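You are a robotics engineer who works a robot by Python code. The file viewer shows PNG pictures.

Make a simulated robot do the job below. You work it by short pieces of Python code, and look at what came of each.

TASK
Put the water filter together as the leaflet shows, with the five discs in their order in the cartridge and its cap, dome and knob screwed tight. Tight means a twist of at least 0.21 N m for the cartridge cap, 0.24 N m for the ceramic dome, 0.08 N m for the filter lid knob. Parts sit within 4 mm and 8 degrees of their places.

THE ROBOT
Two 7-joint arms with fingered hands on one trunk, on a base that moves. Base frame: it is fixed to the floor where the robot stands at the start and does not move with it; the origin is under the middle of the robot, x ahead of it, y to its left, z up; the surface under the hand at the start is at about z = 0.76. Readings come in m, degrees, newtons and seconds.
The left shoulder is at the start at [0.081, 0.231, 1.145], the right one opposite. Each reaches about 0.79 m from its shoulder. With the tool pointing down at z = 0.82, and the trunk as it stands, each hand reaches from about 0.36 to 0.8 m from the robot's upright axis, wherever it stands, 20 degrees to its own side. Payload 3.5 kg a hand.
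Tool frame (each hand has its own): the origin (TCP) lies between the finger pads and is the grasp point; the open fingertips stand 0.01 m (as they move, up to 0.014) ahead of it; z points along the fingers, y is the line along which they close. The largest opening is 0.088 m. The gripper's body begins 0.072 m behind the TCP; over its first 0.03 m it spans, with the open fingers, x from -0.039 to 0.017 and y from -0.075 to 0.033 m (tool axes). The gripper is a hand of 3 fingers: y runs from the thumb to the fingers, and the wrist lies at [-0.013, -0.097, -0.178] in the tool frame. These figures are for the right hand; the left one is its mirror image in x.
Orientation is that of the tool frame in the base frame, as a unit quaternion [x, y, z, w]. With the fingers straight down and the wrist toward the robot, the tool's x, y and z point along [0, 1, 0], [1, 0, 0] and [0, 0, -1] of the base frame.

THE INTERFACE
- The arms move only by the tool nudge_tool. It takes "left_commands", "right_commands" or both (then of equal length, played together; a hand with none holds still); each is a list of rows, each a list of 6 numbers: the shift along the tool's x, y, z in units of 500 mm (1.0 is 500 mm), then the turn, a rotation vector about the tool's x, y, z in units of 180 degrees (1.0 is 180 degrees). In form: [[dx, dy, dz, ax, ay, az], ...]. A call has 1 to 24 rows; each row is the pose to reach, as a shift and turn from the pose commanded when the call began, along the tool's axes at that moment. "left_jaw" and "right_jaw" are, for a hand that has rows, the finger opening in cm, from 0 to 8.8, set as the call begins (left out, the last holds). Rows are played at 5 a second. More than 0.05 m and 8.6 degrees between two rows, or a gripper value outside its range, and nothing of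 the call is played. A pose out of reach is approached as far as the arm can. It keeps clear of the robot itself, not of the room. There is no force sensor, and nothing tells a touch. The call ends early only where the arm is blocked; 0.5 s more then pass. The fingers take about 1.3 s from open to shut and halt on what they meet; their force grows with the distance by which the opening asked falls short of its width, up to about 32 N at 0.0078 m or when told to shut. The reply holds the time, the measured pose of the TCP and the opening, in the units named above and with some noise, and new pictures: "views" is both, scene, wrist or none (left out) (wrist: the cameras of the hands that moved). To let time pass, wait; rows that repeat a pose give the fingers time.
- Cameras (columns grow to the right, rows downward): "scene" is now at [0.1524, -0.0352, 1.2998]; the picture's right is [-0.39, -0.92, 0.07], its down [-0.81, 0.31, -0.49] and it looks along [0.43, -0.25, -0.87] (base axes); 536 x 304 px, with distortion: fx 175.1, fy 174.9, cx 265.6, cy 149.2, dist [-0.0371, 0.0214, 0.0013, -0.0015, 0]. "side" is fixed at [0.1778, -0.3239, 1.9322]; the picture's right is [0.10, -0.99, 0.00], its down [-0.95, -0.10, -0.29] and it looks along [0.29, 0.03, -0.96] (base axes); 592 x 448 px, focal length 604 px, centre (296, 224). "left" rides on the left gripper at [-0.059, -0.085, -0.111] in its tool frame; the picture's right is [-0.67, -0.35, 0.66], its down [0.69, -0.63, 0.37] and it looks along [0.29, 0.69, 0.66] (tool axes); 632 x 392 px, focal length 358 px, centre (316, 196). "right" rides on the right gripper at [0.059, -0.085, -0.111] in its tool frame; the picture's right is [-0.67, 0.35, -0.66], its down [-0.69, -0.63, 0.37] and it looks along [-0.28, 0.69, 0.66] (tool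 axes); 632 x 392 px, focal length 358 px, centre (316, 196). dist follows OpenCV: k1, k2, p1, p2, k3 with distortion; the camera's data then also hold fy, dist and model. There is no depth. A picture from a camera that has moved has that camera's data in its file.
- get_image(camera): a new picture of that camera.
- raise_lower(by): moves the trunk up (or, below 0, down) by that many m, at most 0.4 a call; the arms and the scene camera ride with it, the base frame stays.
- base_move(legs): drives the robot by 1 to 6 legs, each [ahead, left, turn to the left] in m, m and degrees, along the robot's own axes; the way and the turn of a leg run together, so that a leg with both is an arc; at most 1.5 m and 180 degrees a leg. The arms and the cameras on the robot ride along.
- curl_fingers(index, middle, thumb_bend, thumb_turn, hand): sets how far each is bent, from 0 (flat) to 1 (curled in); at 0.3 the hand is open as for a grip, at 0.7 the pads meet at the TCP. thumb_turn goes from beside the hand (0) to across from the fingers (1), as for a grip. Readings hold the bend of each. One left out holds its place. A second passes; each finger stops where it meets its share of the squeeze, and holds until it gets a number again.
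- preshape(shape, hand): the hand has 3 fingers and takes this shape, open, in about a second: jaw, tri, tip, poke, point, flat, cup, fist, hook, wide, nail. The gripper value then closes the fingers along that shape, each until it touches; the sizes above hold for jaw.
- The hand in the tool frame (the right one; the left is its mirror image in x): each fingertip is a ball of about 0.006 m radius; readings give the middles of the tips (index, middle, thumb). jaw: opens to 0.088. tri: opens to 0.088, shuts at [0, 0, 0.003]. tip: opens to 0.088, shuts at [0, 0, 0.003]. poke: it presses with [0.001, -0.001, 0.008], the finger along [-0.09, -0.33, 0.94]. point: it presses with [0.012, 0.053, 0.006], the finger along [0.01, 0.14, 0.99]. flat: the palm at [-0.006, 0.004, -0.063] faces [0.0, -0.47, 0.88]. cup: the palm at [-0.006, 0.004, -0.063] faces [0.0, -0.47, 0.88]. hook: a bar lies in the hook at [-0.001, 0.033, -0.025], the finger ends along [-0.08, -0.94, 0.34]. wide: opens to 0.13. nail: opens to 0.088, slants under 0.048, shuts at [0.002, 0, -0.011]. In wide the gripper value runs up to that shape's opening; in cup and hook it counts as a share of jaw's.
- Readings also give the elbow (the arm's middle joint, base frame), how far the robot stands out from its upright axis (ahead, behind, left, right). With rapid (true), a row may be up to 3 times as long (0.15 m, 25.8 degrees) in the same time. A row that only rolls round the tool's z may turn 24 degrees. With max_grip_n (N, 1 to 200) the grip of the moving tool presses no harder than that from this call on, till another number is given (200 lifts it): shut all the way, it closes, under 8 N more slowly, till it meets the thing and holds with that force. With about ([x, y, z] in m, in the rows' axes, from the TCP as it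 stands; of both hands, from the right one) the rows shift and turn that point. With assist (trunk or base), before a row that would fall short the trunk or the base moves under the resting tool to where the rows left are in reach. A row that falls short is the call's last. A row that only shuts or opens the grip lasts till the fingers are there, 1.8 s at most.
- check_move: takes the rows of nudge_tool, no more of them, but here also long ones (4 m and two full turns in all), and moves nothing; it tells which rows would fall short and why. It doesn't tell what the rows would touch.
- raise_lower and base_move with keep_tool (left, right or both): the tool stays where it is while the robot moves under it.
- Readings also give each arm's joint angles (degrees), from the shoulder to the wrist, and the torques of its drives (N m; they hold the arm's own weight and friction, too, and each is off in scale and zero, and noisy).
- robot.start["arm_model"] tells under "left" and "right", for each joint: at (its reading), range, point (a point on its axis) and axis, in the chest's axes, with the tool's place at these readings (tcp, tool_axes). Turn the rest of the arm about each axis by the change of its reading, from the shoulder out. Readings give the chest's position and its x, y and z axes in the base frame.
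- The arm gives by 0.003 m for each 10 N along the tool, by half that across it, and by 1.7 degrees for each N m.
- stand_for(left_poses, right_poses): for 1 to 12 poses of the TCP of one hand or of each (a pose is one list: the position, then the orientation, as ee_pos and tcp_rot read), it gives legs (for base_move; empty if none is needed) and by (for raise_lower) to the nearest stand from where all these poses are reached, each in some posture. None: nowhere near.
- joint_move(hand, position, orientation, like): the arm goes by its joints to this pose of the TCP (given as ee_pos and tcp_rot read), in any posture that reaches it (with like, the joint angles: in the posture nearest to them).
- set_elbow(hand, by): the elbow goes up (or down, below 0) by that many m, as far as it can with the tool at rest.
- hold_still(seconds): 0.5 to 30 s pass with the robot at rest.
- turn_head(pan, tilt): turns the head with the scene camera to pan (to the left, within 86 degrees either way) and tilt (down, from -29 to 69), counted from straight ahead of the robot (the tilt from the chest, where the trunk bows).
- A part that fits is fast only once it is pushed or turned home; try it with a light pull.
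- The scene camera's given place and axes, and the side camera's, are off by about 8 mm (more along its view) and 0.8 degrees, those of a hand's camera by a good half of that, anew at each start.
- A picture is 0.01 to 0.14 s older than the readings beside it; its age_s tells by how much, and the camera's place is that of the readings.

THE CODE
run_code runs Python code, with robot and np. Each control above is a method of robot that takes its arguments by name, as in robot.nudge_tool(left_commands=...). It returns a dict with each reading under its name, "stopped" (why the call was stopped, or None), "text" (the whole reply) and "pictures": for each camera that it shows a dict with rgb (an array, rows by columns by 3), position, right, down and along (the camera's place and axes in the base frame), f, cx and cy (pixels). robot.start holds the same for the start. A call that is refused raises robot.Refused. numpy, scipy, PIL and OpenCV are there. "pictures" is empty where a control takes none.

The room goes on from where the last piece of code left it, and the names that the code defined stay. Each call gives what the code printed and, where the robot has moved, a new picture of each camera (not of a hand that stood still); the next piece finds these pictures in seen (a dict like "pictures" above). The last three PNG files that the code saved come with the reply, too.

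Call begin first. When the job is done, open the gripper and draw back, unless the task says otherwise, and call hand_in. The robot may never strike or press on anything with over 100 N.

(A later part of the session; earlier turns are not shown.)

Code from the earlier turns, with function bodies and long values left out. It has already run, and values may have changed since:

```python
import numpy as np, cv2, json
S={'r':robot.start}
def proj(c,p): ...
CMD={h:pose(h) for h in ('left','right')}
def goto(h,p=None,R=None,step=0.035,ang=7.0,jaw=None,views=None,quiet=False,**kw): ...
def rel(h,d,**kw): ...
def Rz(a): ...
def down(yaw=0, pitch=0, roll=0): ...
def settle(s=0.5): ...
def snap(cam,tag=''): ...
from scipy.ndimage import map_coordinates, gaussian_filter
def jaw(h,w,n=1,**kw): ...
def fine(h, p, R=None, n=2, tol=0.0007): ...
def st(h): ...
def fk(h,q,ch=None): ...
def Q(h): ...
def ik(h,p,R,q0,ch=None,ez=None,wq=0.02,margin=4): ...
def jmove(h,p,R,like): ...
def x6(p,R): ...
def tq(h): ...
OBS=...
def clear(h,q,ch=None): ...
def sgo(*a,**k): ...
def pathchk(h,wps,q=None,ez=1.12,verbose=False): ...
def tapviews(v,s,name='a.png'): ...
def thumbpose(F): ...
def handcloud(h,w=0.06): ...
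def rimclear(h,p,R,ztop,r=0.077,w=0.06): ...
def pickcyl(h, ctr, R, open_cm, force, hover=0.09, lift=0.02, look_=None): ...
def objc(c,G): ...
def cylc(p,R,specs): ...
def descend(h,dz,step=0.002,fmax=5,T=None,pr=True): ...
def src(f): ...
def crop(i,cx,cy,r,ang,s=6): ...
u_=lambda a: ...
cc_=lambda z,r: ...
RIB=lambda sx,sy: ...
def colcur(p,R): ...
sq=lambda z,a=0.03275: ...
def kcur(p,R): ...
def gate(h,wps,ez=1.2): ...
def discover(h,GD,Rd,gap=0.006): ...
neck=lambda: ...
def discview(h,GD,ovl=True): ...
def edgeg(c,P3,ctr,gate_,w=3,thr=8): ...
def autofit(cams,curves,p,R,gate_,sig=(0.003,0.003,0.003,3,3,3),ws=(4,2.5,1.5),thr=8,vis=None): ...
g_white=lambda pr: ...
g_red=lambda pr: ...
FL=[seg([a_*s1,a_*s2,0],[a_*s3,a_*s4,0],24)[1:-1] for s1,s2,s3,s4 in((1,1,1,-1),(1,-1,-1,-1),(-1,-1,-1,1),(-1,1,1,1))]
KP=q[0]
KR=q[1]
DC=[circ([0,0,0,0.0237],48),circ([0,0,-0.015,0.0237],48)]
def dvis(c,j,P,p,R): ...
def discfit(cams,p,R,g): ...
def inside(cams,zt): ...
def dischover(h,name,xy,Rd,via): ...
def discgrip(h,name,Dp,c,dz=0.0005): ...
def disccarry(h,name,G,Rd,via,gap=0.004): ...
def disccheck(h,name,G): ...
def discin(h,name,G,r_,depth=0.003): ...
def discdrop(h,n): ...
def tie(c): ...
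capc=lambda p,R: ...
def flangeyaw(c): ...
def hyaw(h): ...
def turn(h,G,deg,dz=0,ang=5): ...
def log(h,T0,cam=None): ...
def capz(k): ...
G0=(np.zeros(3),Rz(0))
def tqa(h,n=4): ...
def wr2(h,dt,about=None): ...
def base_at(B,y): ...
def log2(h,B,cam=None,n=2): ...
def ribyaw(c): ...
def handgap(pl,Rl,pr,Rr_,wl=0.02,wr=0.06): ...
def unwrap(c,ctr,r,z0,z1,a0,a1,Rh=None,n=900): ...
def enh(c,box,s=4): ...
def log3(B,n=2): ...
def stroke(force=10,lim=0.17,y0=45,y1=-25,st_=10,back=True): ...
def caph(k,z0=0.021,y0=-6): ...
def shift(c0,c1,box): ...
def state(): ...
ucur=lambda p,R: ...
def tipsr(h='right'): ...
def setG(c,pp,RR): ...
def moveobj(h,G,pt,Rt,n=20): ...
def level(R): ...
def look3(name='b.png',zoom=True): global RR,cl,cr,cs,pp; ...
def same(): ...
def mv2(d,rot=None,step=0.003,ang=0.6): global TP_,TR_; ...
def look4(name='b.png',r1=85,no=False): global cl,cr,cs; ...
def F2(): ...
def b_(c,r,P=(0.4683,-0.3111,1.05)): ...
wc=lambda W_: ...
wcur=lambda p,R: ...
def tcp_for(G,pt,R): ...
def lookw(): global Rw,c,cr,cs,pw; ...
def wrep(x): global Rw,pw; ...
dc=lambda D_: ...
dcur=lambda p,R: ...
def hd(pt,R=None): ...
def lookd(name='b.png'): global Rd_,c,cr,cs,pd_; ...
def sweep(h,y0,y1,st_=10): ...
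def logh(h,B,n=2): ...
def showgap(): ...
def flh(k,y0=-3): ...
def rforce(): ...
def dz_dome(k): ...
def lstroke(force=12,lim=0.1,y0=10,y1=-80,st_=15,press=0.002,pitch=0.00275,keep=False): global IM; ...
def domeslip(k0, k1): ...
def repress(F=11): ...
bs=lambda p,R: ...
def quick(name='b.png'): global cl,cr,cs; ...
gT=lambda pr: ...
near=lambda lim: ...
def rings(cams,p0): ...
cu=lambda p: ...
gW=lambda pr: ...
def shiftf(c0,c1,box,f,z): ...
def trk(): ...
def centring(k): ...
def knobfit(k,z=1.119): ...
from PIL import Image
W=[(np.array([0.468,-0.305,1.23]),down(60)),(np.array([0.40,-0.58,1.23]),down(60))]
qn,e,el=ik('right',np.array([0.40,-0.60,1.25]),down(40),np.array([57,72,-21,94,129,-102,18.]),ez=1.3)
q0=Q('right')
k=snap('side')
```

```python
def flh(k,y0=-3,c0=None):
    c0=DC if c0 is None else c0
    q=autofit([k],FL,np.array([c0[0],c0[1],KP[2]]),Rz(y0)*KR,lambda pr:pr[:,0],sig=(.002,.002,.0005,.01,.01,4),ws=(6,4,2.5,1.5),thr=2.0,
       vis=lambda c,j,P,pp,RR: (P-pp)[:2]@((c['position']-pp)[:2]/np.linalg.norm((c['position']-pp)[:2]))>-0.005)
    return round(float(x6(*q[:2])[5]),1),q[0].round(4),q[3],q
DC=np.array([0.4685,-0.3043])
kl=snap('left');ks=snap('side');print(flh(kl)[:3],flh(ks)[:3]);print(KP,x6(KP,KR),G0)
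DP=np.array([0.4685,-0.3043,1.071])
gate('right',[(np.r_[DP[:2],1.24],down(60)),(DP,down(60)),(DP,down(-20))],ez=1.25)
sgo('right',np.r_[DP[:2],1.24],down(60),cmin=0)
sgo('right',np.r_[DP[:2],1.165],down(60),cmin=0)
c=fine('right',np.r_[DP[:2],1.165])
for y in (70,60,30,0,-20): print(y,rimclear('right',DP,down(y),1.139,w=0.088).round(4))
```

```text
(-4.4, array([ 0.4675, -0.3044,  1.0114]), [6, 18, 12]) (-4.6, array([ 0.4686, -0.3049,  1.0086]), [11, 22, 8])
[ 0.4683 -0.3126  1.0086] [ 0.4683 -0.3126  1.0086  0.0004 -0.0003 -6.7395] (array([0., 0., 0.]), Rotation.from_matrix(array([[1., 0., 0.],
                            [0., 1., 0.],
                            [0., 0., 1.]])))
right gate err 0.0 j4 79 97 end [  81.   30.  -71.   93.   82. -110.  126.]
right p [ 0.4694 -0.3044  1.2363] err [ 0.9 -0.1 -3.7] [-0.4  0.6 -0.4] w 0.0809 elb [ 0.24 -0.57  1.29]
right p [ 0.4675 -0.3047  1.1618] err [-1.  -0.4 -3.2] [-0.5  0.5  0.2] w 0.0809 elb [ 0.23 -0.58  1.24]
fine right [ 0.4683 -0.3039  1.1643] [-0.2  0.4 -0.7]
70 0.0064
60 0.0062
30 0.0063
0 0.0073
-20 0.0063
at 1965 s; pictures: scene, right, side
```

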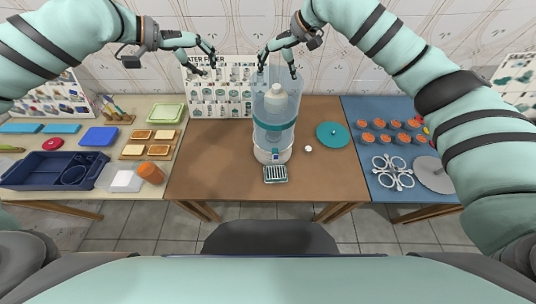

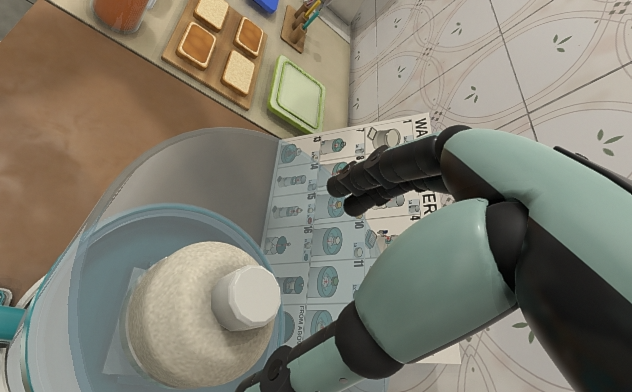

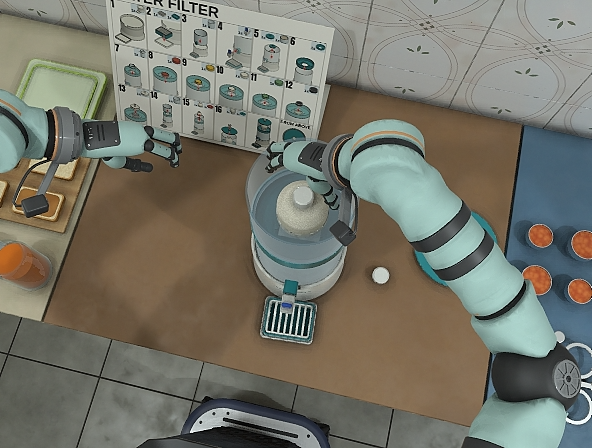

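```python
rel('right',[0,0,-0.02],step=0.01,quiet=True)
T=tq('right')
hit=descend('right',0.072,step=0.008,fmax=5,T=T)
print(hit);st('right')
kl=snap('left');kr=snap('right')
Image.fromarray(kl['rgb']).crop((300,30,632,330)).resize((1162,1050),Image.BICUBIC).save('b.png')
```

```text
1.1386 [-1.  -0.2 -3.4] [ 0.1 -1.  -0.5]
1.1306 [-0.1 -0.7 -3. ] [-0.8 -1.1 -0.6]
1.1226 [-0.5 -1.2 -2.3] [-0.2 -0.9 -0.4]
1.1146 [-0.1 -0.7 -3.5] [ 0.3 -1.1 -1.4]
1.1066 [-1.  -0.3 -1.7] [-0.2 -1.   0.1]
1.0986 [-0.1 -0.8 -2.2] [ 1.4  0.  -1. ]
1.0906 [-0.7  0.3 -1.7] [ 1.1 -1.  -0.8]
1.0826 [-0.4 -1.1 -3.3] [ 0.4 -1.3 -0.4]
1.0746 [ 1.1 -1.7 -2.2] [ 2.3 -0.4 -1.4]
False
right p [ 0.4694 -0.3059  1.0724] err [ 1.1 -1.7 -2.2] [-0.5  0.5  0.2] w 0.0809 elb [ 0.22 -0.58  1.19]
at 1973 s; pictures: scene, right, side, b.png
```

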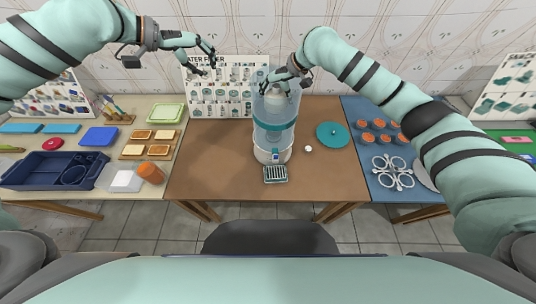

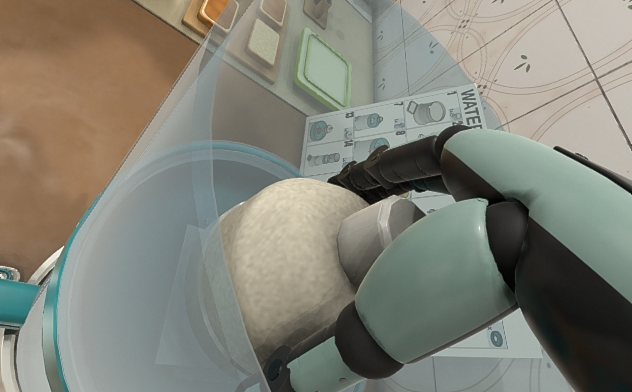

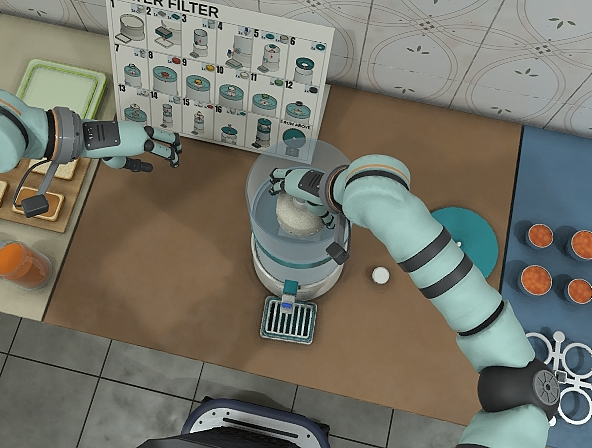

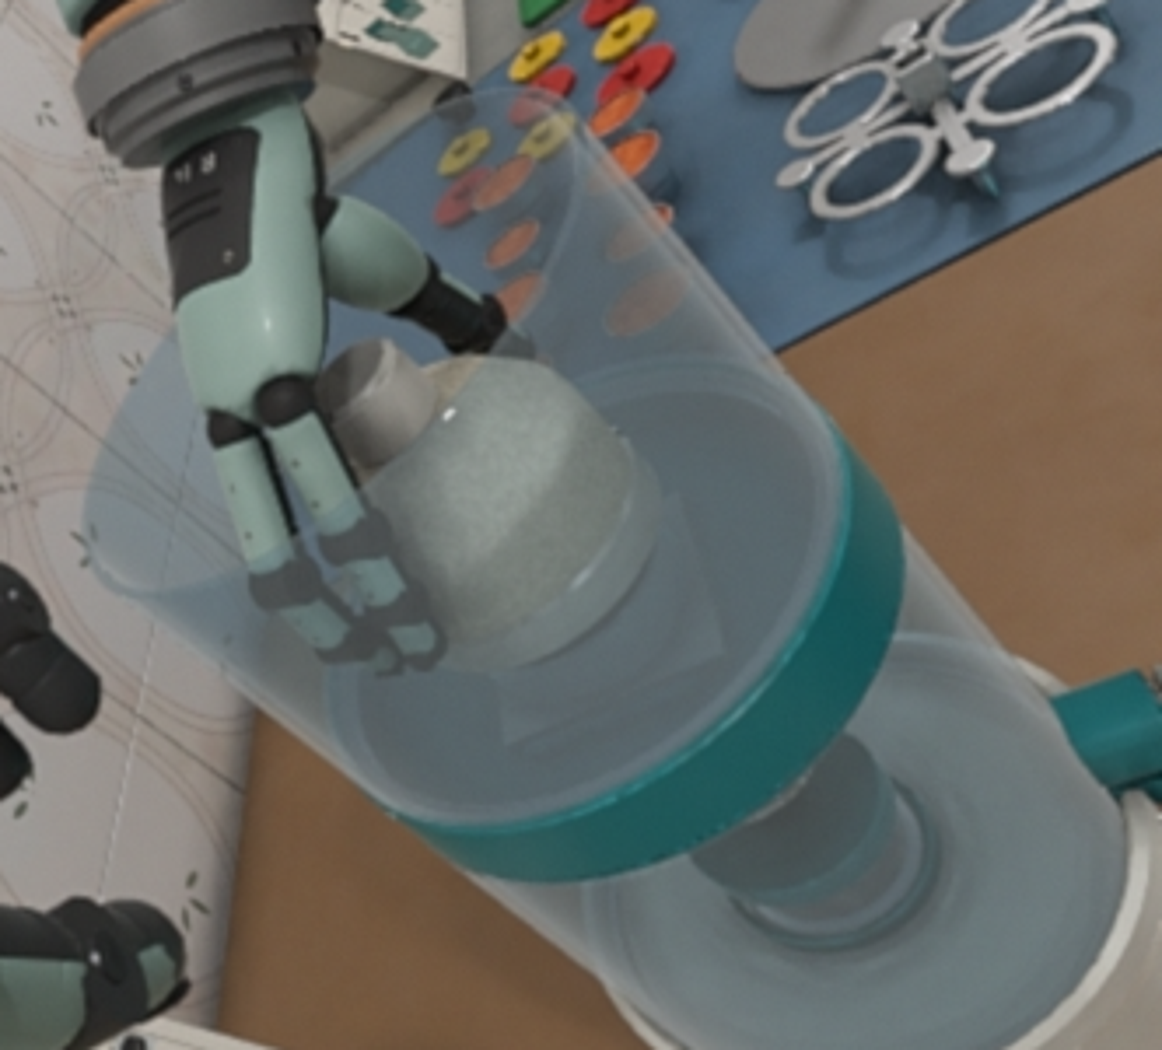

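```python
c=fine('right',DP+[0,0,-0.001])
BR=sweep('right',60,-20,10)
c=snap('right');print(c['tool'][0],Q('right'))
ks=snap('side');kl=snap('left');print(flh(kl)[:3],flh(ks)[:3])
```

```text
fine right [ 0.4681 -0.3052  1.0688] [-0.4 -0.9 -1.2]
60 [-0.3 -0.4 -2.3] [14.47  3.7   5.33  1.46  0.16  0.39  0.09]
50 [-0.3 -0.  -1.7] [14.36  3.75  5.5   1.41  0.11  0.34  0.08]
40 [-0.7 -2.2 -3. ] [14.1   3.55  5.58  1.38  0.03  0.32  0.07]
30 [-0.9 -1.6 -2.7] [13.96  3.41  5.62  1.28 -0.07  0.28  0.07]
20 [-0.5 -0.8 -1.9] [13.72  3.34  5.55  1.16 -0.15  0.21  0.07]
10 [-1.  -1.5 -3.1] [13.89  2.98  5.61  1.06 -0.19  0.15  0.07]
0 [-0.8 -1.9 -2.8] [13.92  3.22  5.65  1.01 -0.25  0.06  0.07]
-10 [-0.4 -0.1 -1.3] [14.08  2.94  5.51  1.14 -0.26  0.01  0.07]
-20 [-0.1 -1.8 -1.7] [14.19  2.88  5.56  0.85 -0.29 -0.08  0.07]
[ 0.4681 -0.306   1.0714] [  72.7   26.8  -59.7   93.4   79.2 -120.5  124.1]
(-4.6, array([ 0.4682, -0.305 ,  1.0087]), [7, 8, 13]) (-13.0, array([ 0.4719, -0.3118,  1.0086]), [7, 1])
at 1997 s; pictures: scene, right, side
```

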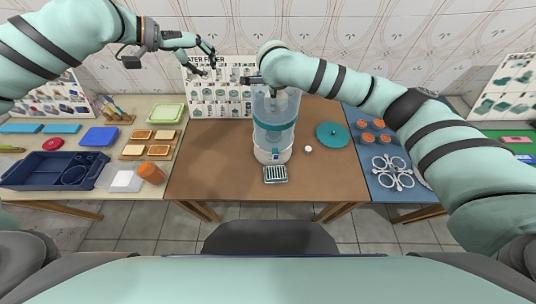

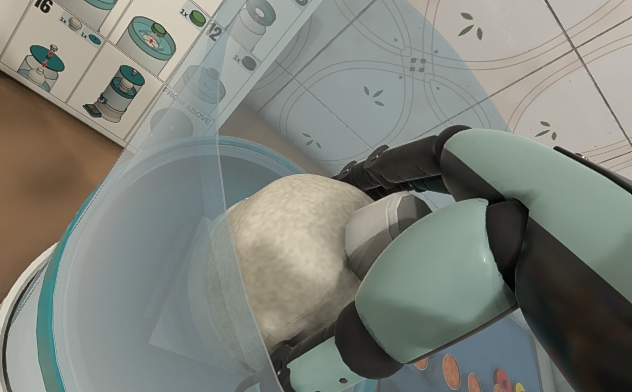

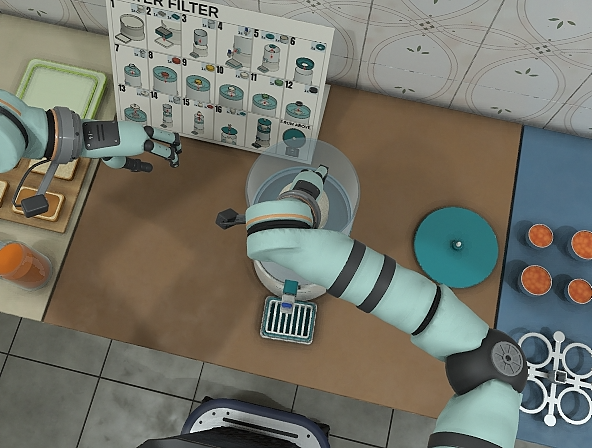

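```python
h='right'
turn(h,G0,64-hyaw(h),ang=8);turn(h,G0,-4)
logh(h,BR);c=snap(h);print(c['tool'][0])
jaw(h,8.0);logh(h,BR)
jaw(h,0,max_grip_n=16);logh(h,BR);logh(h,BR);st(h)
K0=snap(h);kl=snap('left');print(flh(kl)[:3]);print(S['r']['right_fingertips'])
Image.fromarray(kl['rgb']).crop((300,30,632,330)).resize((1162,1050),Image.BICUBIC).save('b.png')
```

```text
60.0 z 1.0707 ey 0.2 F [-0.9 -0.6 -0.2] Mz -0.07 dt7 -0.015 w 0.0809
[ 0.4678 -0.3062  1.0705]
60.0 z 1.0707 ey 0.2 F [ 0.2  0.1 -0.1] Mz 0.02 dt7 -0.0 w 0.0776
60.0 z 1.0705 ey 0.1 F [ 0.4 -0.2 -0.6] Mz 0.0 dt7 0.01 w 0.0696
60.0 z 1.0705 ey 0.1 F [ 0.3 -0.5 -0.9] Mz 0.01 dt7 0.005 w 0.0696
right p [ 0.4683 -0.3062  1.0705] err [-0.6 -2.1 -2.1] [-0.3  0.3  0.1] w 0.0696 elb [ 0.22 -0.59  1.19]
(-4.7, array([ 0.4681, -0.3049,  1.0088]), [6, 8, 11])
[[0.0068, 0.0424, 0.0036], [-0.0075, 0.0422, 0.0029], [0.0004, -0.0413, 0.0027]]
at 2007 s; pictures: scene, right, side, b.png
```

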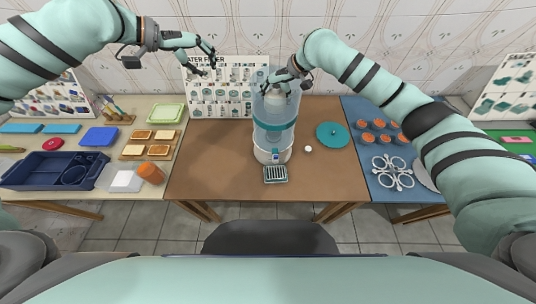

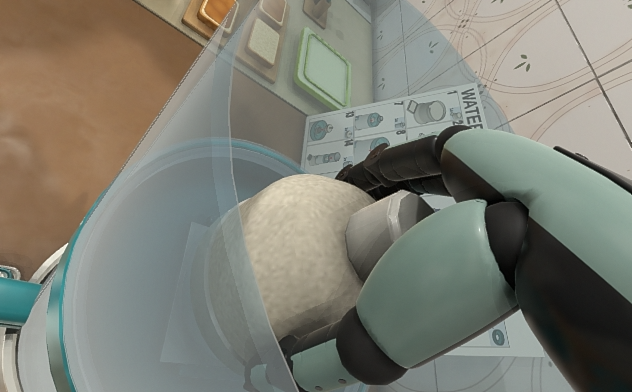

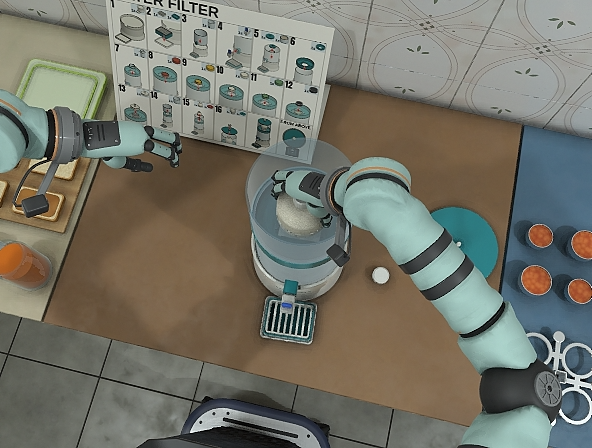

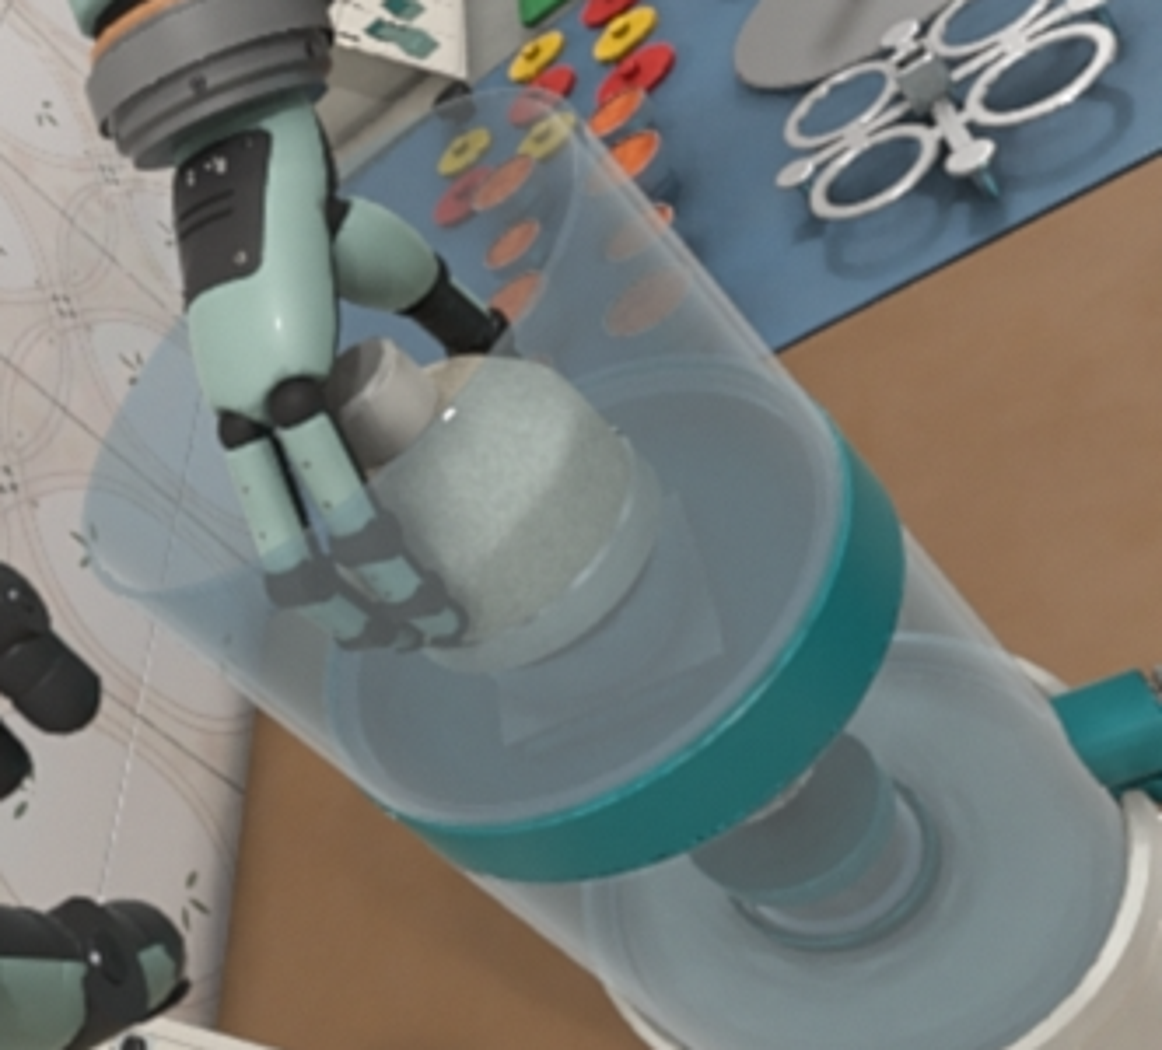

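```python
for i in range(4):
    rel(h,[0.0006,0.00075,0],quiet=True);t7,w=logh(h,BR);kl=snap('left');print('   ',flh(kl)[:3],snap(h)['tool'][0])
    if np.linalg.norm(w[:2])>3.5: break
ks=snap('side');centring(ks)
```

```text
60.0 z 1.0711 ey 0.2 F [-2.3 -1.8 -1.7] Mz -0.11 dt7 0.03 w 0.0696
    (-4.7, array([ 0.4688, -0.3046,  1.0087]), [4, 10, 11]) [ 0.4673 -0.3037  1.0709]
60.0 z 1.0702 ey 0.1 F [-1.4 -2.3 -1.5] Mz -0.01 dt7 0.04 w 0.0696
    (-5.5, array([ 0.4685, -0.3035,  1.0087]), [5, 13, 11]) [ 0.4692 -0.3032  1.0705]
60.0 z 1.0693 ey 0.2 F [-1.3 -1.2 -1.6] Mz 0.05 dt7 0.03 w 0.0684
    (-5.2, array([ 0.4696, -0.3031,  1.0087]), [5, 12, 10]) [ 0.4698 -0.3027  1.0709]
60.0 z 1.0693 ey 0.2 F [-0.7 -1.8 -1.6] Mz 0.02 dt7 0.035 w 0.0687
    (-4.9, array([ 0.4703, -0.3021,  1.0087]), [8, 10, 12]) [ 0.47   -0.3025  1.0703]
base [ 0.4723 -0.3016] collar-base [-0.9  0.7] top-base [-0.3  1.5]
at 2012 s; pictures: scene, right, side
```

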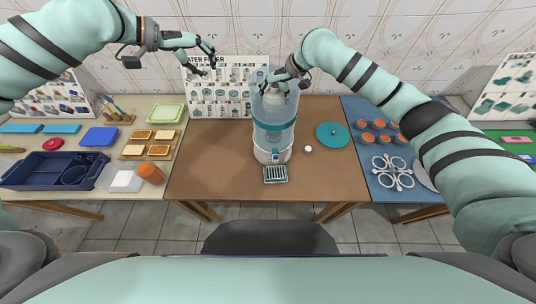

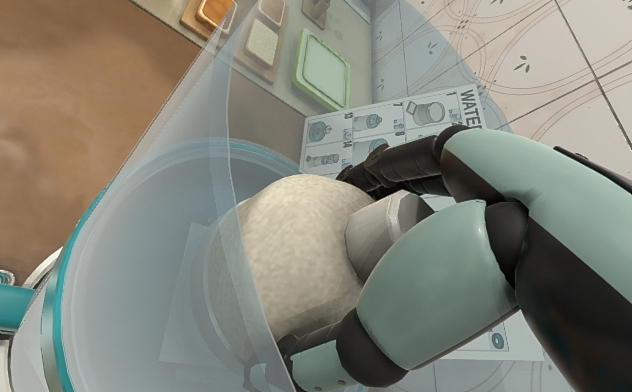

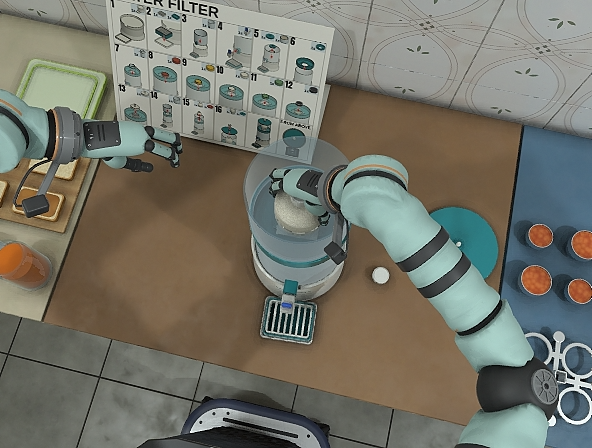

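```python
DC=np.array([0.4703,-0.3021])
for i in range(8):
    rel(h,[0,0,-0.001],quiet=True);t7,w=logh(h,BR)
    if w[2]>9.5: break
kl=snap('left');print(flh(kl)[:3]);K0=snap(h);print(K0['tool'][0],S['r']['right_fingertips'])
```

```text
60.0 z 1.0691 ey 0.1 F [-3.1 -2.8  0.2] Mz -0.15 dt7 -0.03 w 0.0684
60.0 z 1.0691 ey 0.1 F [-1.7 -0.7  1. ] Mz -0.11 dt7 -0.065 w 0.0684
60.0 z 1.0689 ey 0.1 F [-1.3 -1.5  3. ] Mz -0.07 dt7 -0.065 w 0.0684
60.0 z 1.0704 ey 0.1 F [-2.2 -0.9  5.3] Mz -0.18 dt7 -0.11 w 0.0687
60.0 z 1.0703 ey 0.1 F [-0.7 -0.5  6.9] Mz -0.08 dt7 -0.09 w 0.0687
60.0 z 1.07 ey 0.1 F [-0.2 -0.7  8.7] Mz -0.03 dt7 -0.105 w 0.0686
60.0 z 1.0694 ey 0.1 F [ 1.6 -0.4 11. ] Mz -0.05 dt7 -0.09 w 0.0685
(-5.1, array([ 0.4696, -0.3008,  1.0087]), [7, 13, 10])
[ 0.4696 -0.3025  1.0691] [[0.0068, 0.0424, 0.0036], [-0.0075, 0.0422, 0.0029], [-0.0004, -0.042, 0.0022]]
at 2019 s; pictures: scene, side
```

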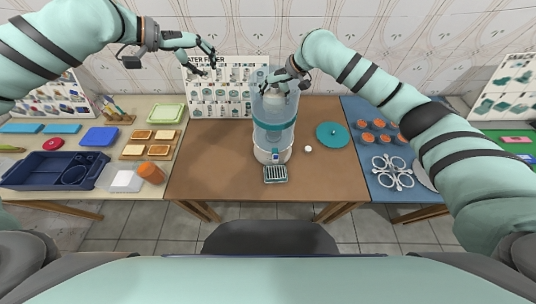

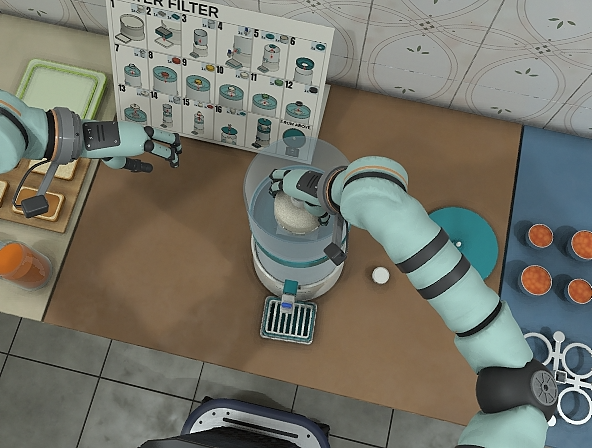

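```python
def bslip(k0,k1,zt=0.0):
    out=[]
    for k in (k0,k1):
        p,R=k['tool'];th=np.radians(np.arange(-90,60,0.25));rows=[]
        for r_,z in [(0.023,0.0595),(0.026,0.0575),(0.029,0.0545),(0.032,0.051),(0.0345,0.047)]:
            L=np.c_[r_*np.cos(th),r_*np.sin(th),np.full(len(th),-(1.039+z-1.0695))]
            uv=proj(k,p+R.apply(L));g=k['rgb'].astype(float).mean(2);g=gaussian_filter(g,0.7)-gaussian_filter(g,3)
            rows.append(np.clip(map_coordinates(g,[uv[:,1],uv[:,0]],order=1,mode='nearest'),-4,4))
        out.append(np.array(rows))
    a,b=out;sl=slice(200,440);sc=[np.corrcoef(a[:,sl].ravel(),np.roll(b,-s,1)[:,sl].ravel())[0,1] for s in range(-120,121)]
    j=int(np.argmax(sc));return (j-120)*0.25,round(sc[j],2)
LOG=[]
def dstep(n,lim=0.4):
    for i in range(n):
        turn(h,G0,-5);t7,w=logh(h,BR,3);k=snap(h);kl=snap('left');f=flh(kl,y0=-5)
        print('     slip',bslip(K0,k),'flange',f[:3]);LOG.append((hyaw(h),t7,w,k,kl))
        if abs(w[5])>lim or np.linalg.norm(w[:2])>6 or abs(f[0]+5)>4: print('stop');break
dstep(4)
```

```text
55.0 z 1.0693 ey 0.4 F [ 0.3 -0.7 11.8] Mz 0.06 dt7 -0.015 w 0.0683
     slip (-0.5, np.float64(0.97)) flange (-6.9, array([ 0.4699, -0.3009,  1.0087]), [6, 11, 10])
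50.0 z 1.0688 ey 0.2 F [ 0.2 -0.9  9.5] Mz 0.18 dt7 0.07 w 0.0683
     slip (0.5, np.float64(0.68)) flange (-7.2, array([ 0.4697, -0.3011,  1.0087]), [6, 10, 10])
45.0 z 1.0685 ey 0.3 F [-1.7 -1.  11.5] Mz 0.13 dt7 0.027 w 0.0684
     slip (-0.25, np.float64(0.96)) flange (-6.8, array([ 0.4701, -0.301 ,  1.0087]), [6, 9, 10])
40.0 z 1.0685 ey 0.4 F [-0.8  0.6 11. ] Mz 0.09 dt7 0.02 w 0.0687
     slip (-0.25, np.float64(0.94)) flange (-7.8, array([ 0.4693, -0.3007,  1.0087]), [6, 11, 10])
at 2026 s; pictures: scene, right, side
```

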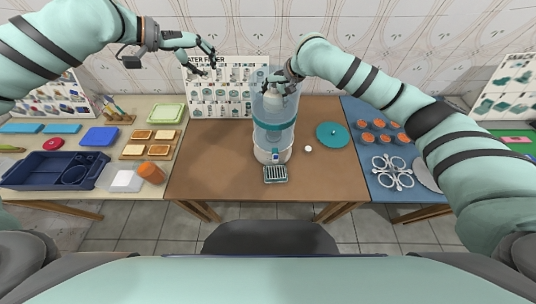

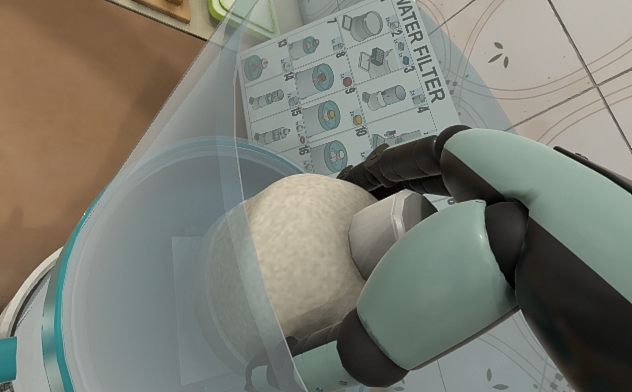

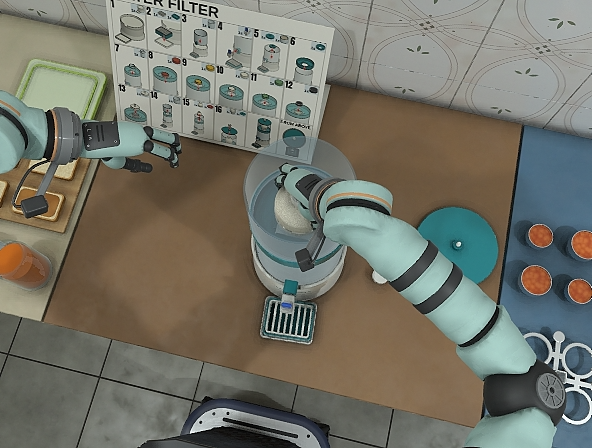

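```python
def dstep(n,lim=0.4,f0=-7.5):
    for i in range(n):
        turn(h,G0,-5);t7,w=logh(h,BR,3);k=snap(h);kl=snap('left');f=flh(kl,y0=f0)
        print('     slip',bslip(K0,k),'flange',f[:3]);LOG.append((hyaw(h),t7,w,k,kl))
        if abs(w[5])>lim or np.linalg.norm(w[:2])>6 or abs(f[0]-f0)>3.5: print('stop');break
dstep(6)
```

```text
35.0 z 1.0685 ey 0.7 F [ 0.5 -0.4 10.2] Mz 0.22 dt7 0.11 w 0.0687
     slip (0.0, np.float64(0.83)) flange (-7.4, array([ 0.4699, -0.3012,  1.0087]), [7, 9, 9])
30.0 z 1.0685 ey 0.7 F [-0.8 -0.4  9.2] Mz 0.24 dt7 0.123 w 0.0687
     slip (-0.25, np.float64(0.9)) flange (-7.6, array([ 0.4697, -0.3012,  1.0087]), [6, 9, 11])
25.0 z 1.0685 ey 0.8 F [-0.5 -0.7  9.4] Mz 0.32 dt7 0.163 w 0.0688
     slip (-0.75, np.float64(0.95)) flange (-7.6, array([ 0.4698, -0.3014,  1.0087]), [6, 11, 11])
20.0 z 1.0685 ey 0.6 F [-1.1 -0.7  8.7] Mz 0.32 dt7 0.203 w 0.0688
     slip (-0.5, np.float64(0.67)) flange (-7.8, array([ 0.4698, -0.3012,  1.0087]), [7, 12, 12])
15.0 z 1.0684 ey 0.9 F [-0.  -1.4  9.9] Mz 0.37 dt7 0.26 w 0.0688
     slip (-0.75, np.float64(0.94)) flange (-7.7, array([ 0.4698, -0.3012,  1.0087]), [5, 10, 9])
10.0 z 1.0689 ey 0.7 F [0.9 0.1 9. ] Mz 0.28 dt7 0.217 w 0.0688
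     slip (0.75, np.float64(0.69)) flange (-9.6, array([ 0.4697, -0.3009,  1.0086]), [5, 11, 11])
at 2035 s; pictures: scene, right, side
```

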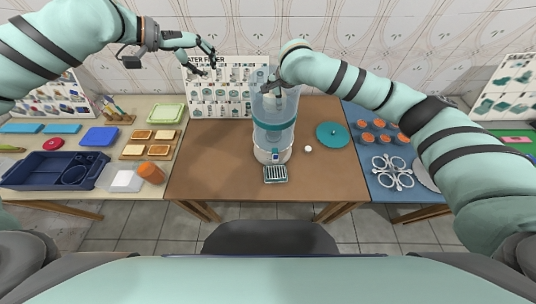

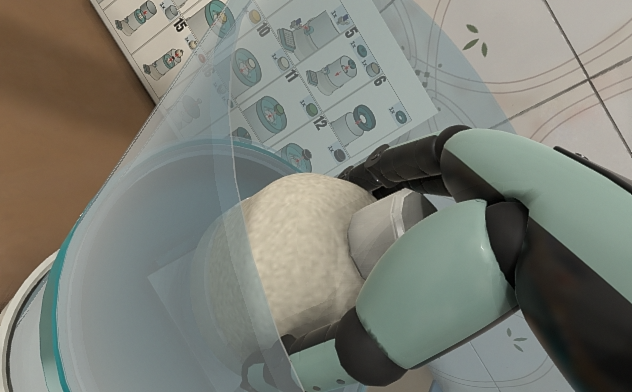

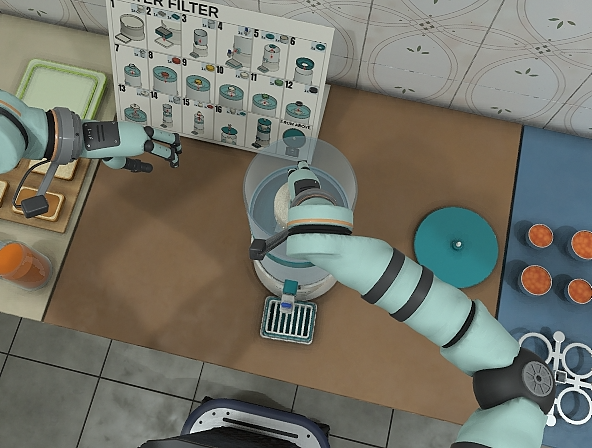

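```python
jaw(h,0,max_grip_n=20);logh(h,BR)
for i in range(6):
    rel(h,[0,0,-0.001],quiet=True);t7,w=logh(h,BR)
    if w[2]>15.5: break
kl=snap('left');f=flh(kl,y0=-9.5);print(f[:3],S['r']['right_fingertips'])
def dstep(n,lim=0.4,f0=-7.5,d=5):
    for i in range(n):
        turn(h,G0,-d);t7,w=logh(h,BR,3);k=snap(h);kl=snap('left');f=flh(kl,y0=f0)
        print('     slip',bslip(K0,k),'flange',f[:3]);LOG.append((hyaw(h),t7,w,k,kl))
        if abs(w[5])>lim or np.linalg.norm(w[:2])>6 or abs(f[0]-f0)>2.5: print('stop');break
dstep(3,lim=0.48,f0=f[0],d=4)
```

```text
10.0 z 1.0689 ey 0.6 F [-0.4 -0.8  9.1] Mz 0.33 dt7 0.207 w 0.068
10.0 z 1.0687 ey 0.5 F [-0.6 -1.3 10.9] Mz 0.4 dt7 0.177 w 0.068
10.0 z 1.0685 ey 0.5 F [ 0.2 -0.5 13.2] Mz 0.27 dt7 0.107 w 0.068
10.0 z 1.0682 ey 0.2 F [ 0.3 -0.5 15.1] Mz 0.15 dt7 0.007 w 0.068
10.0 z 1.0682 ey 0.2 F [ 0.2  0.1 15.4] Mz 0.08 dt7 -0.008 w 0.068
10.0 z 1.068 ey -0.0 F [-0.1 -1.  17.2] Mz 0.1 dt7 -0.068 w 0.0679
(-9.5, array([ 0.4701, -0.3017,  1.0087]), [6, 10, 12]) [[0.0076, 0.0421, 0.0033], [-0.007, 0.0426, 0.0025], [0.0, -0.041, 0.0016]]
6.0 z 1.0683 ey 0.6 F [-0.7  0.6 17.6] Mz 0.22 dt7 -0.002 w 0.068
     slip (17.5, np.float64(0.21)) flange (-9.8, array([ 0.4708, -0.3013,  1.0087]), [5, 14, 9])
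2.0 z 1.0664 ey 0.8 F [-1.5  1.5 17.8] Mz 0.41 dt7 0.099 w 0.0684
     slip (-1.0, np.float64(0.23)) flange (-9.9, array([ 0.471 , -0.3017,  1.0088]), [5, 13, 11])
-2.0 z 1.0663 ey 0.8 F [-1.3  3.7 17.4] Mz 0.59 dt7 0.117 w 0.0684
     slip (30.0, np.float64(0.22)) flange (-10.0, array([ 0.4705, -0.3021,  1.0088]), [6, 14, 11])
stop
at 2045 s; pictures: scene, right, side
```

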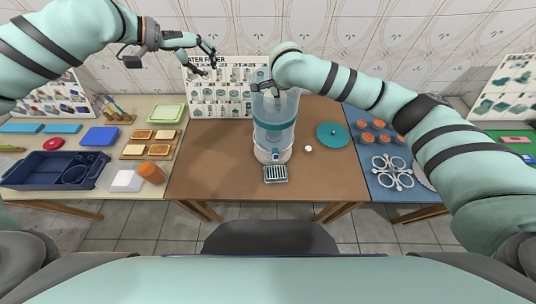

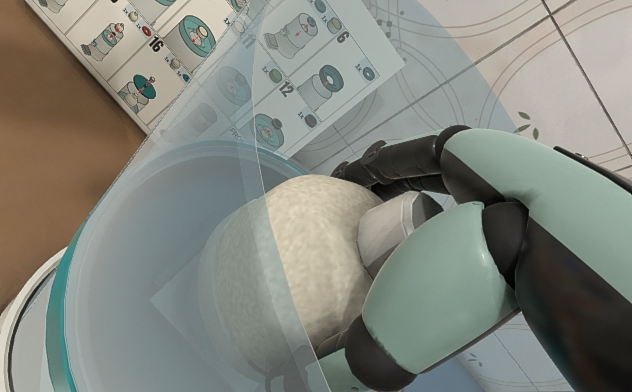

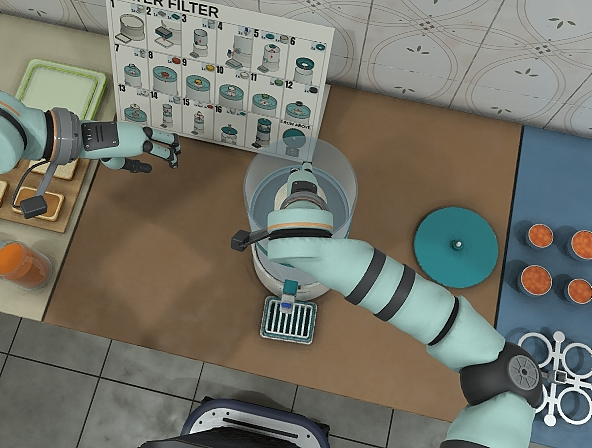

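```python
rel(h,[0,0,0.002],quiet=True);logh(h,BR)
def bs2(k0,k1):
    def samp(k,dz):
        p,R=k['tool'];th=np.radians(np.arange(-90,60,0.25));rows=[]
        g=k['rgb'].astype(float).mean(2);g=gaussian_filter(g,0.7)-gaussian_filter(g,3)
        for r_,z in [(0.026,0.0575),(0.0275,0.056),(0.029,0.0545),(0.0305,0.053),(0.032,0.051),(0.0333,0.049),(0.0345,0.047),(0.0355,0.045)]:
            L=np.c_[r_*np.cos(th),r_*np.sin(th),np.full(len(th),-(1.039+z-1.0695)-dz)]
            uv=proj(k,p+R.apply(L));rows.append(np.clip(map_coordinates(g,[uv[:,1],uv[:,0]],order=1,mode='nearest'),-4,4))
        return np.array(rows)
    a=samp(k0,0);best=(-1,);sl=slice(200,440)
    for dz in np.arange(-0.002,0.0071,0.00025):
        b=samp(k1,dz)
        for s in range(-80,81):
            c=np.corrcoef(a[:,sl].ravel(),np.roll(b,-s,1)[:,sl].ravel())[0,1]
            if c>best[0]: best=(round(c,2),s*0.25,round(dz*1000,2))
    return best
for L_ in LOG[-5:]: print(L_[0].round(1),bs2(K0,L_[3]))
ims=[Image.fromarray(k['rgb']).crop((220,150,450,340)).resize((690,570),Image.BICUBIC) for k in [K0,LOG[-4][3],LOG[-3][3],LOG[-1][3]]]
o=Image.new('RGB',(1380,1140))
for i,m in enumerate(ims):o.paste(m,((i%2)*690,(i//2)*570))
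o.save('b.png')
```

```text
-2.0 z 1.0678 ey 0.7 F [ 1.2  2.1 14. ] Mz 0.26 dt7 0.086 w 0.0684
15.0 (np.float64(0.93), -0.75, np.float64(0.0))
10.0 (np.float64(0.75), 1.5, np.float64(-0.75))
6.0 (np.float64(0.82), -4.75, np.float64(2.25))
2.0 (np.float64(0.56), -9.75, np.float64(3.25))
-2.0 (np.float64(0.49), -12.0, np.float64(4.0))
at 2046 s; pictures: scene, side, b.png
```

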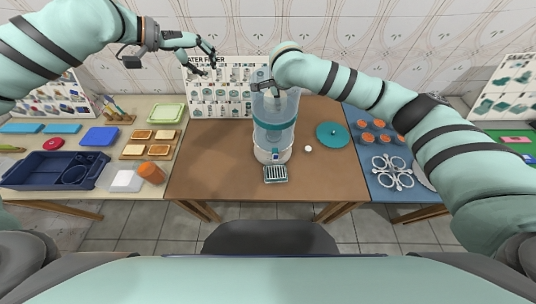

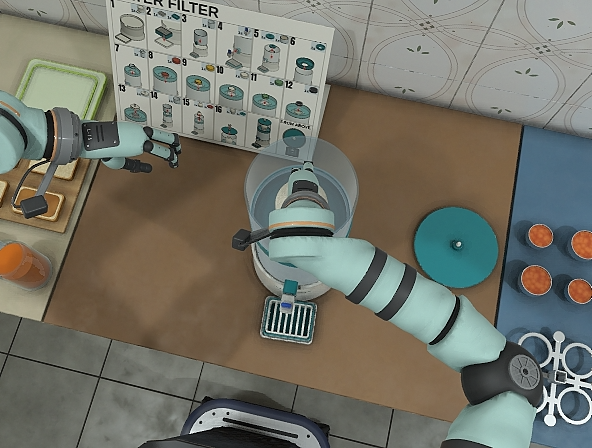

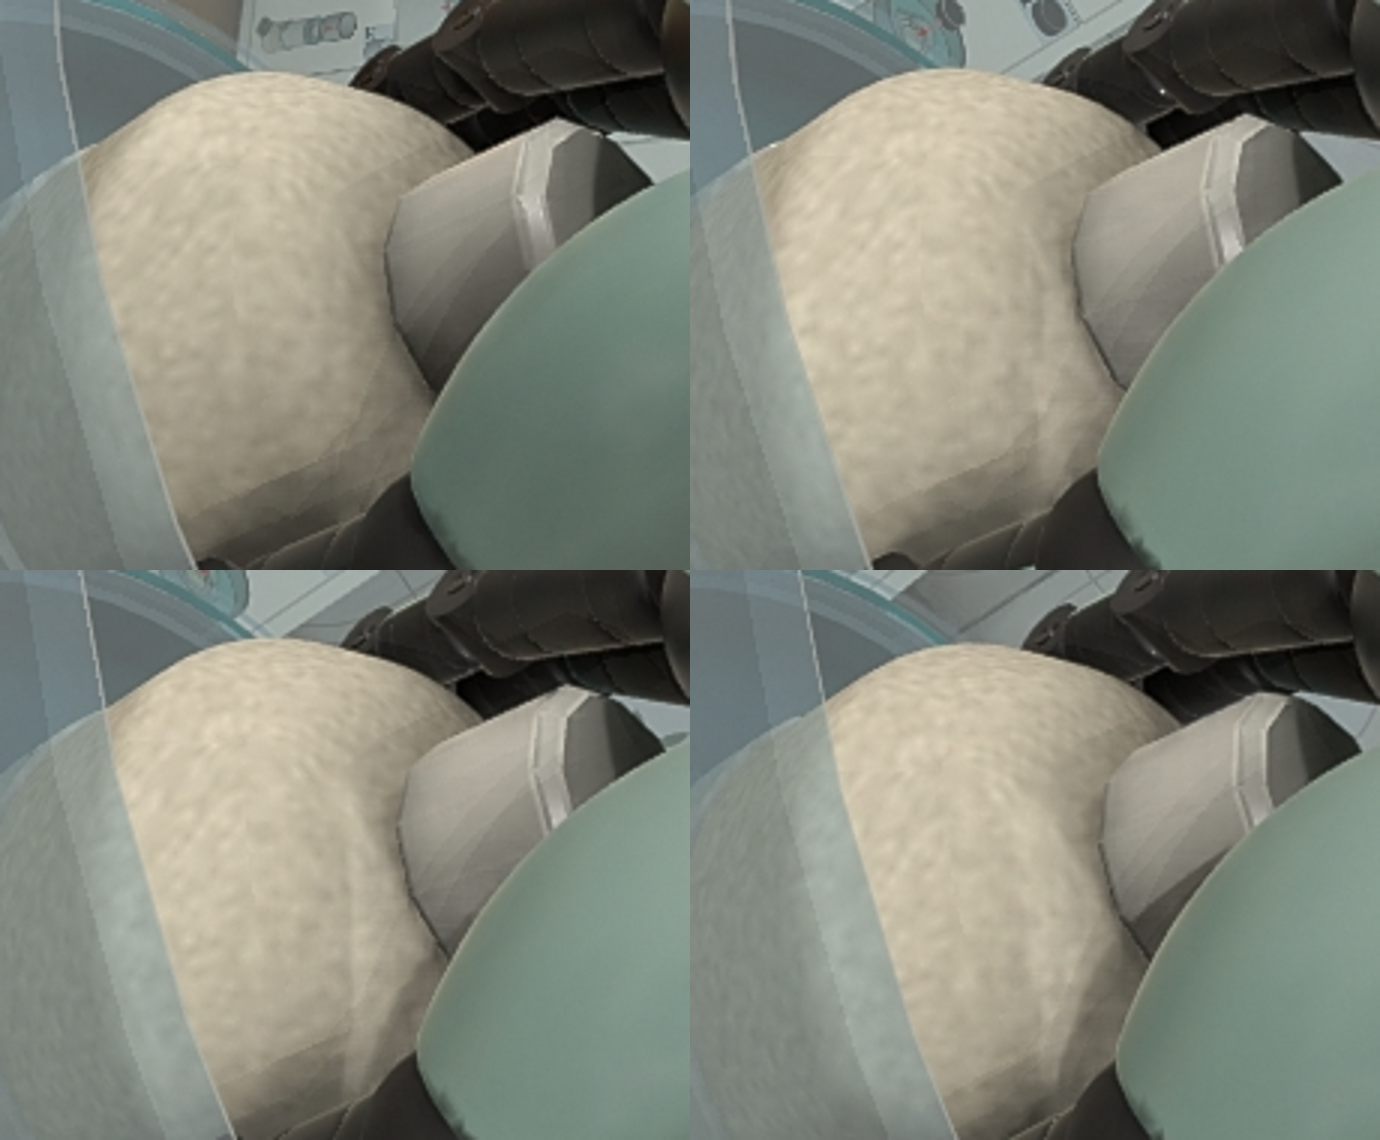

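```python
turn(h,G0,1.0)
for i in range(8):
    rel(h,[0,0,0.001],quiet=True);t7,w=logh(h,BR,1)
    if w[2]<2: break
jaw(h,8.8,n=3);settle();logh(h,BR)
kl=snap('left');f=flh(kl,y0=-10);print(f[:3]);DC=f[1][:2].copy()
goto(h,np.r_[CMD[h][0][:2],1.0725],step=0.003)
turn(h,G0,64-hyaw(h),ang=8);turn(h,G0,-4)
c=fine(h,np.r_[DC+[0,-0.0005],1.0695]);logh(h,BR)
ks=snap('side');centring(ks)
```

```text
-1.0 z 1.0679 ey 0.4 F [ 0.2  1.3 11.9] Mz 0.28 dt7 -0.05 w 0.0681
-1.0 z 1.0674 ey 0.2 F [-0.5  1.3  9.7] Mz 0.19 dt7 -0.08 w 0.0681
-1.0 z 1.0675 ey 0.0 F [-0.4  1.6  7.8] Mz 0.03 dt7 -0.17 w 0.068
-1.0 z 1.0676 ey 0.0 F [-0.4  2.1  6. ] Mz -0.02 dt7 -0.14 w 0.068
-1.0 z 1.0678 ey 0.0 F [1.6 2.7 1.7] Mz 0.07 dt7 -0.1 w 0.068
-1.0 z 1.0661 ey 0.2 F [-0.2 -0.7 -0. ] Mz 0.11 dt7 0.025 w 0.0794
(-11.6, array([ 0.4709, -0.3031,  1.0088]), [6, 9, 11])
right p [ 0.4706 -0.3023  1.07  ] err [-0.7 -1.2 -2.5] [0.  0.2 0.2] w 0.0794 elb [ 0.23 -0.56  1.2 ]
fine right [ 0.4708 -0.3048  1.0701] [-0.1 -1.2  0.6]
60.0 z 1.0698 ey 0.2 F [-0.5 -0.1 -0.3] Mz -0.04 dt7 0.005 w 0.0794
base [ 0.4723 -0.3017] collar-base [-0.4 -0.5] top-base [0.2 0.6]
at 2066 s; pictures: scene, right, side
```

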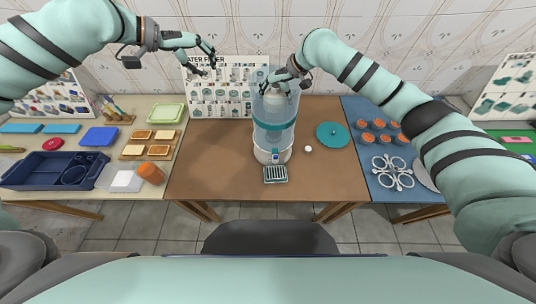

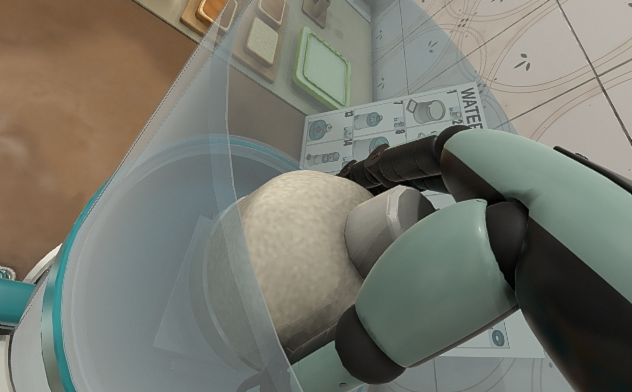

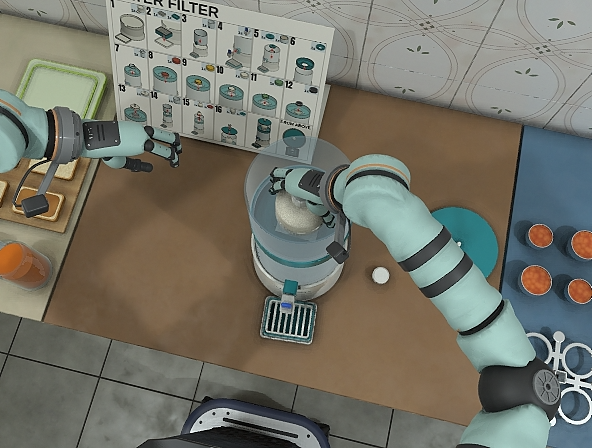

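```python
ks0=snap('side')
rel(h,[0,0.0007,0],quiet=True)
jaw(h,8.0);jaw(h,0,max_grip_n=27);logh(h,BR);K0=snap(h);print(S['r']['right_fingertips'])
f0=-11.6
for i in range(4):
    turn(h,G0,3);t7,w=logh(h,BR,2);k=snap(h);kl=snap('left');f=flh(kl,y0=f0+2);f0=f[0];print('    ',f[:3],bslip(K0,k))
    if f0>-1.5 or abs(w[5])>0.3: break
ks=snap('side');centring(ks)
o=Image.new('RGB',(1400,900))
for i,m in enumerate([ks0,ks]):o.paste(Image.fromarray(m['rgb']).crop((230,180,370,360)).resize((700,900),Image.BICUBIC),(i*700,0))
o.save('b.png')
```

```text
60.0 z 1.0671 ey 0.1 F [ 2.  -0.2 -0.3] Mz 0.17 dt7 0.03 w 0.0711
[[0.0082, 0.0424, 0.0038], [-0.0064, 0.0406, 0.0031], [0.0004, -0.0411, 0.0032]]
63.0 z 1.0672 ey 0.0 F [ 0.3 -1.7 -1.4] Mz -0.13 dt7 -0.03 w 0.0711
     (-9.7, array([ 0.4699, -0.303 ,  1.0087]), [5, 13, 10]) (0.75, np.float64(0.88))
66.0 z 1.0672 ey -0.2 F [ 1.2 -1.5 -1.3] Mz -0.04 dt7 -0.035 w 0.0711
     (-7.1, array([ 0.4698, -0.303 ,  1.0087]), [4, 8, 11]) (1.0, np.float64(0.84))
69.0 z 1.0689 ey -0.2 F [-1.3 -0.4 -1.8] Mz -0.22 dt7 -0.105 w 0.0711
     (-4.2, array([ 0.4694, -0.3023,  1.0087]), [5, 12, 10]) (0.75, np.float64(0.87))
72.0 z 1.0689 ey -0.1 F [ 1.6 -0.1 -1.4] Mz -0.12 dt7 -0.075 w 0.0711
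     (-0.6, array([ 0.47  , -0.3025,  1.0088]), [6, 10, 11]) (0.25, np.float64(0.91))
base [ 0.4723 -0.3016] collar-base [-0.5  0.9] top-base [-0.4  1.3]
at 2076 s; pictures: scene, right, side, b.png
```

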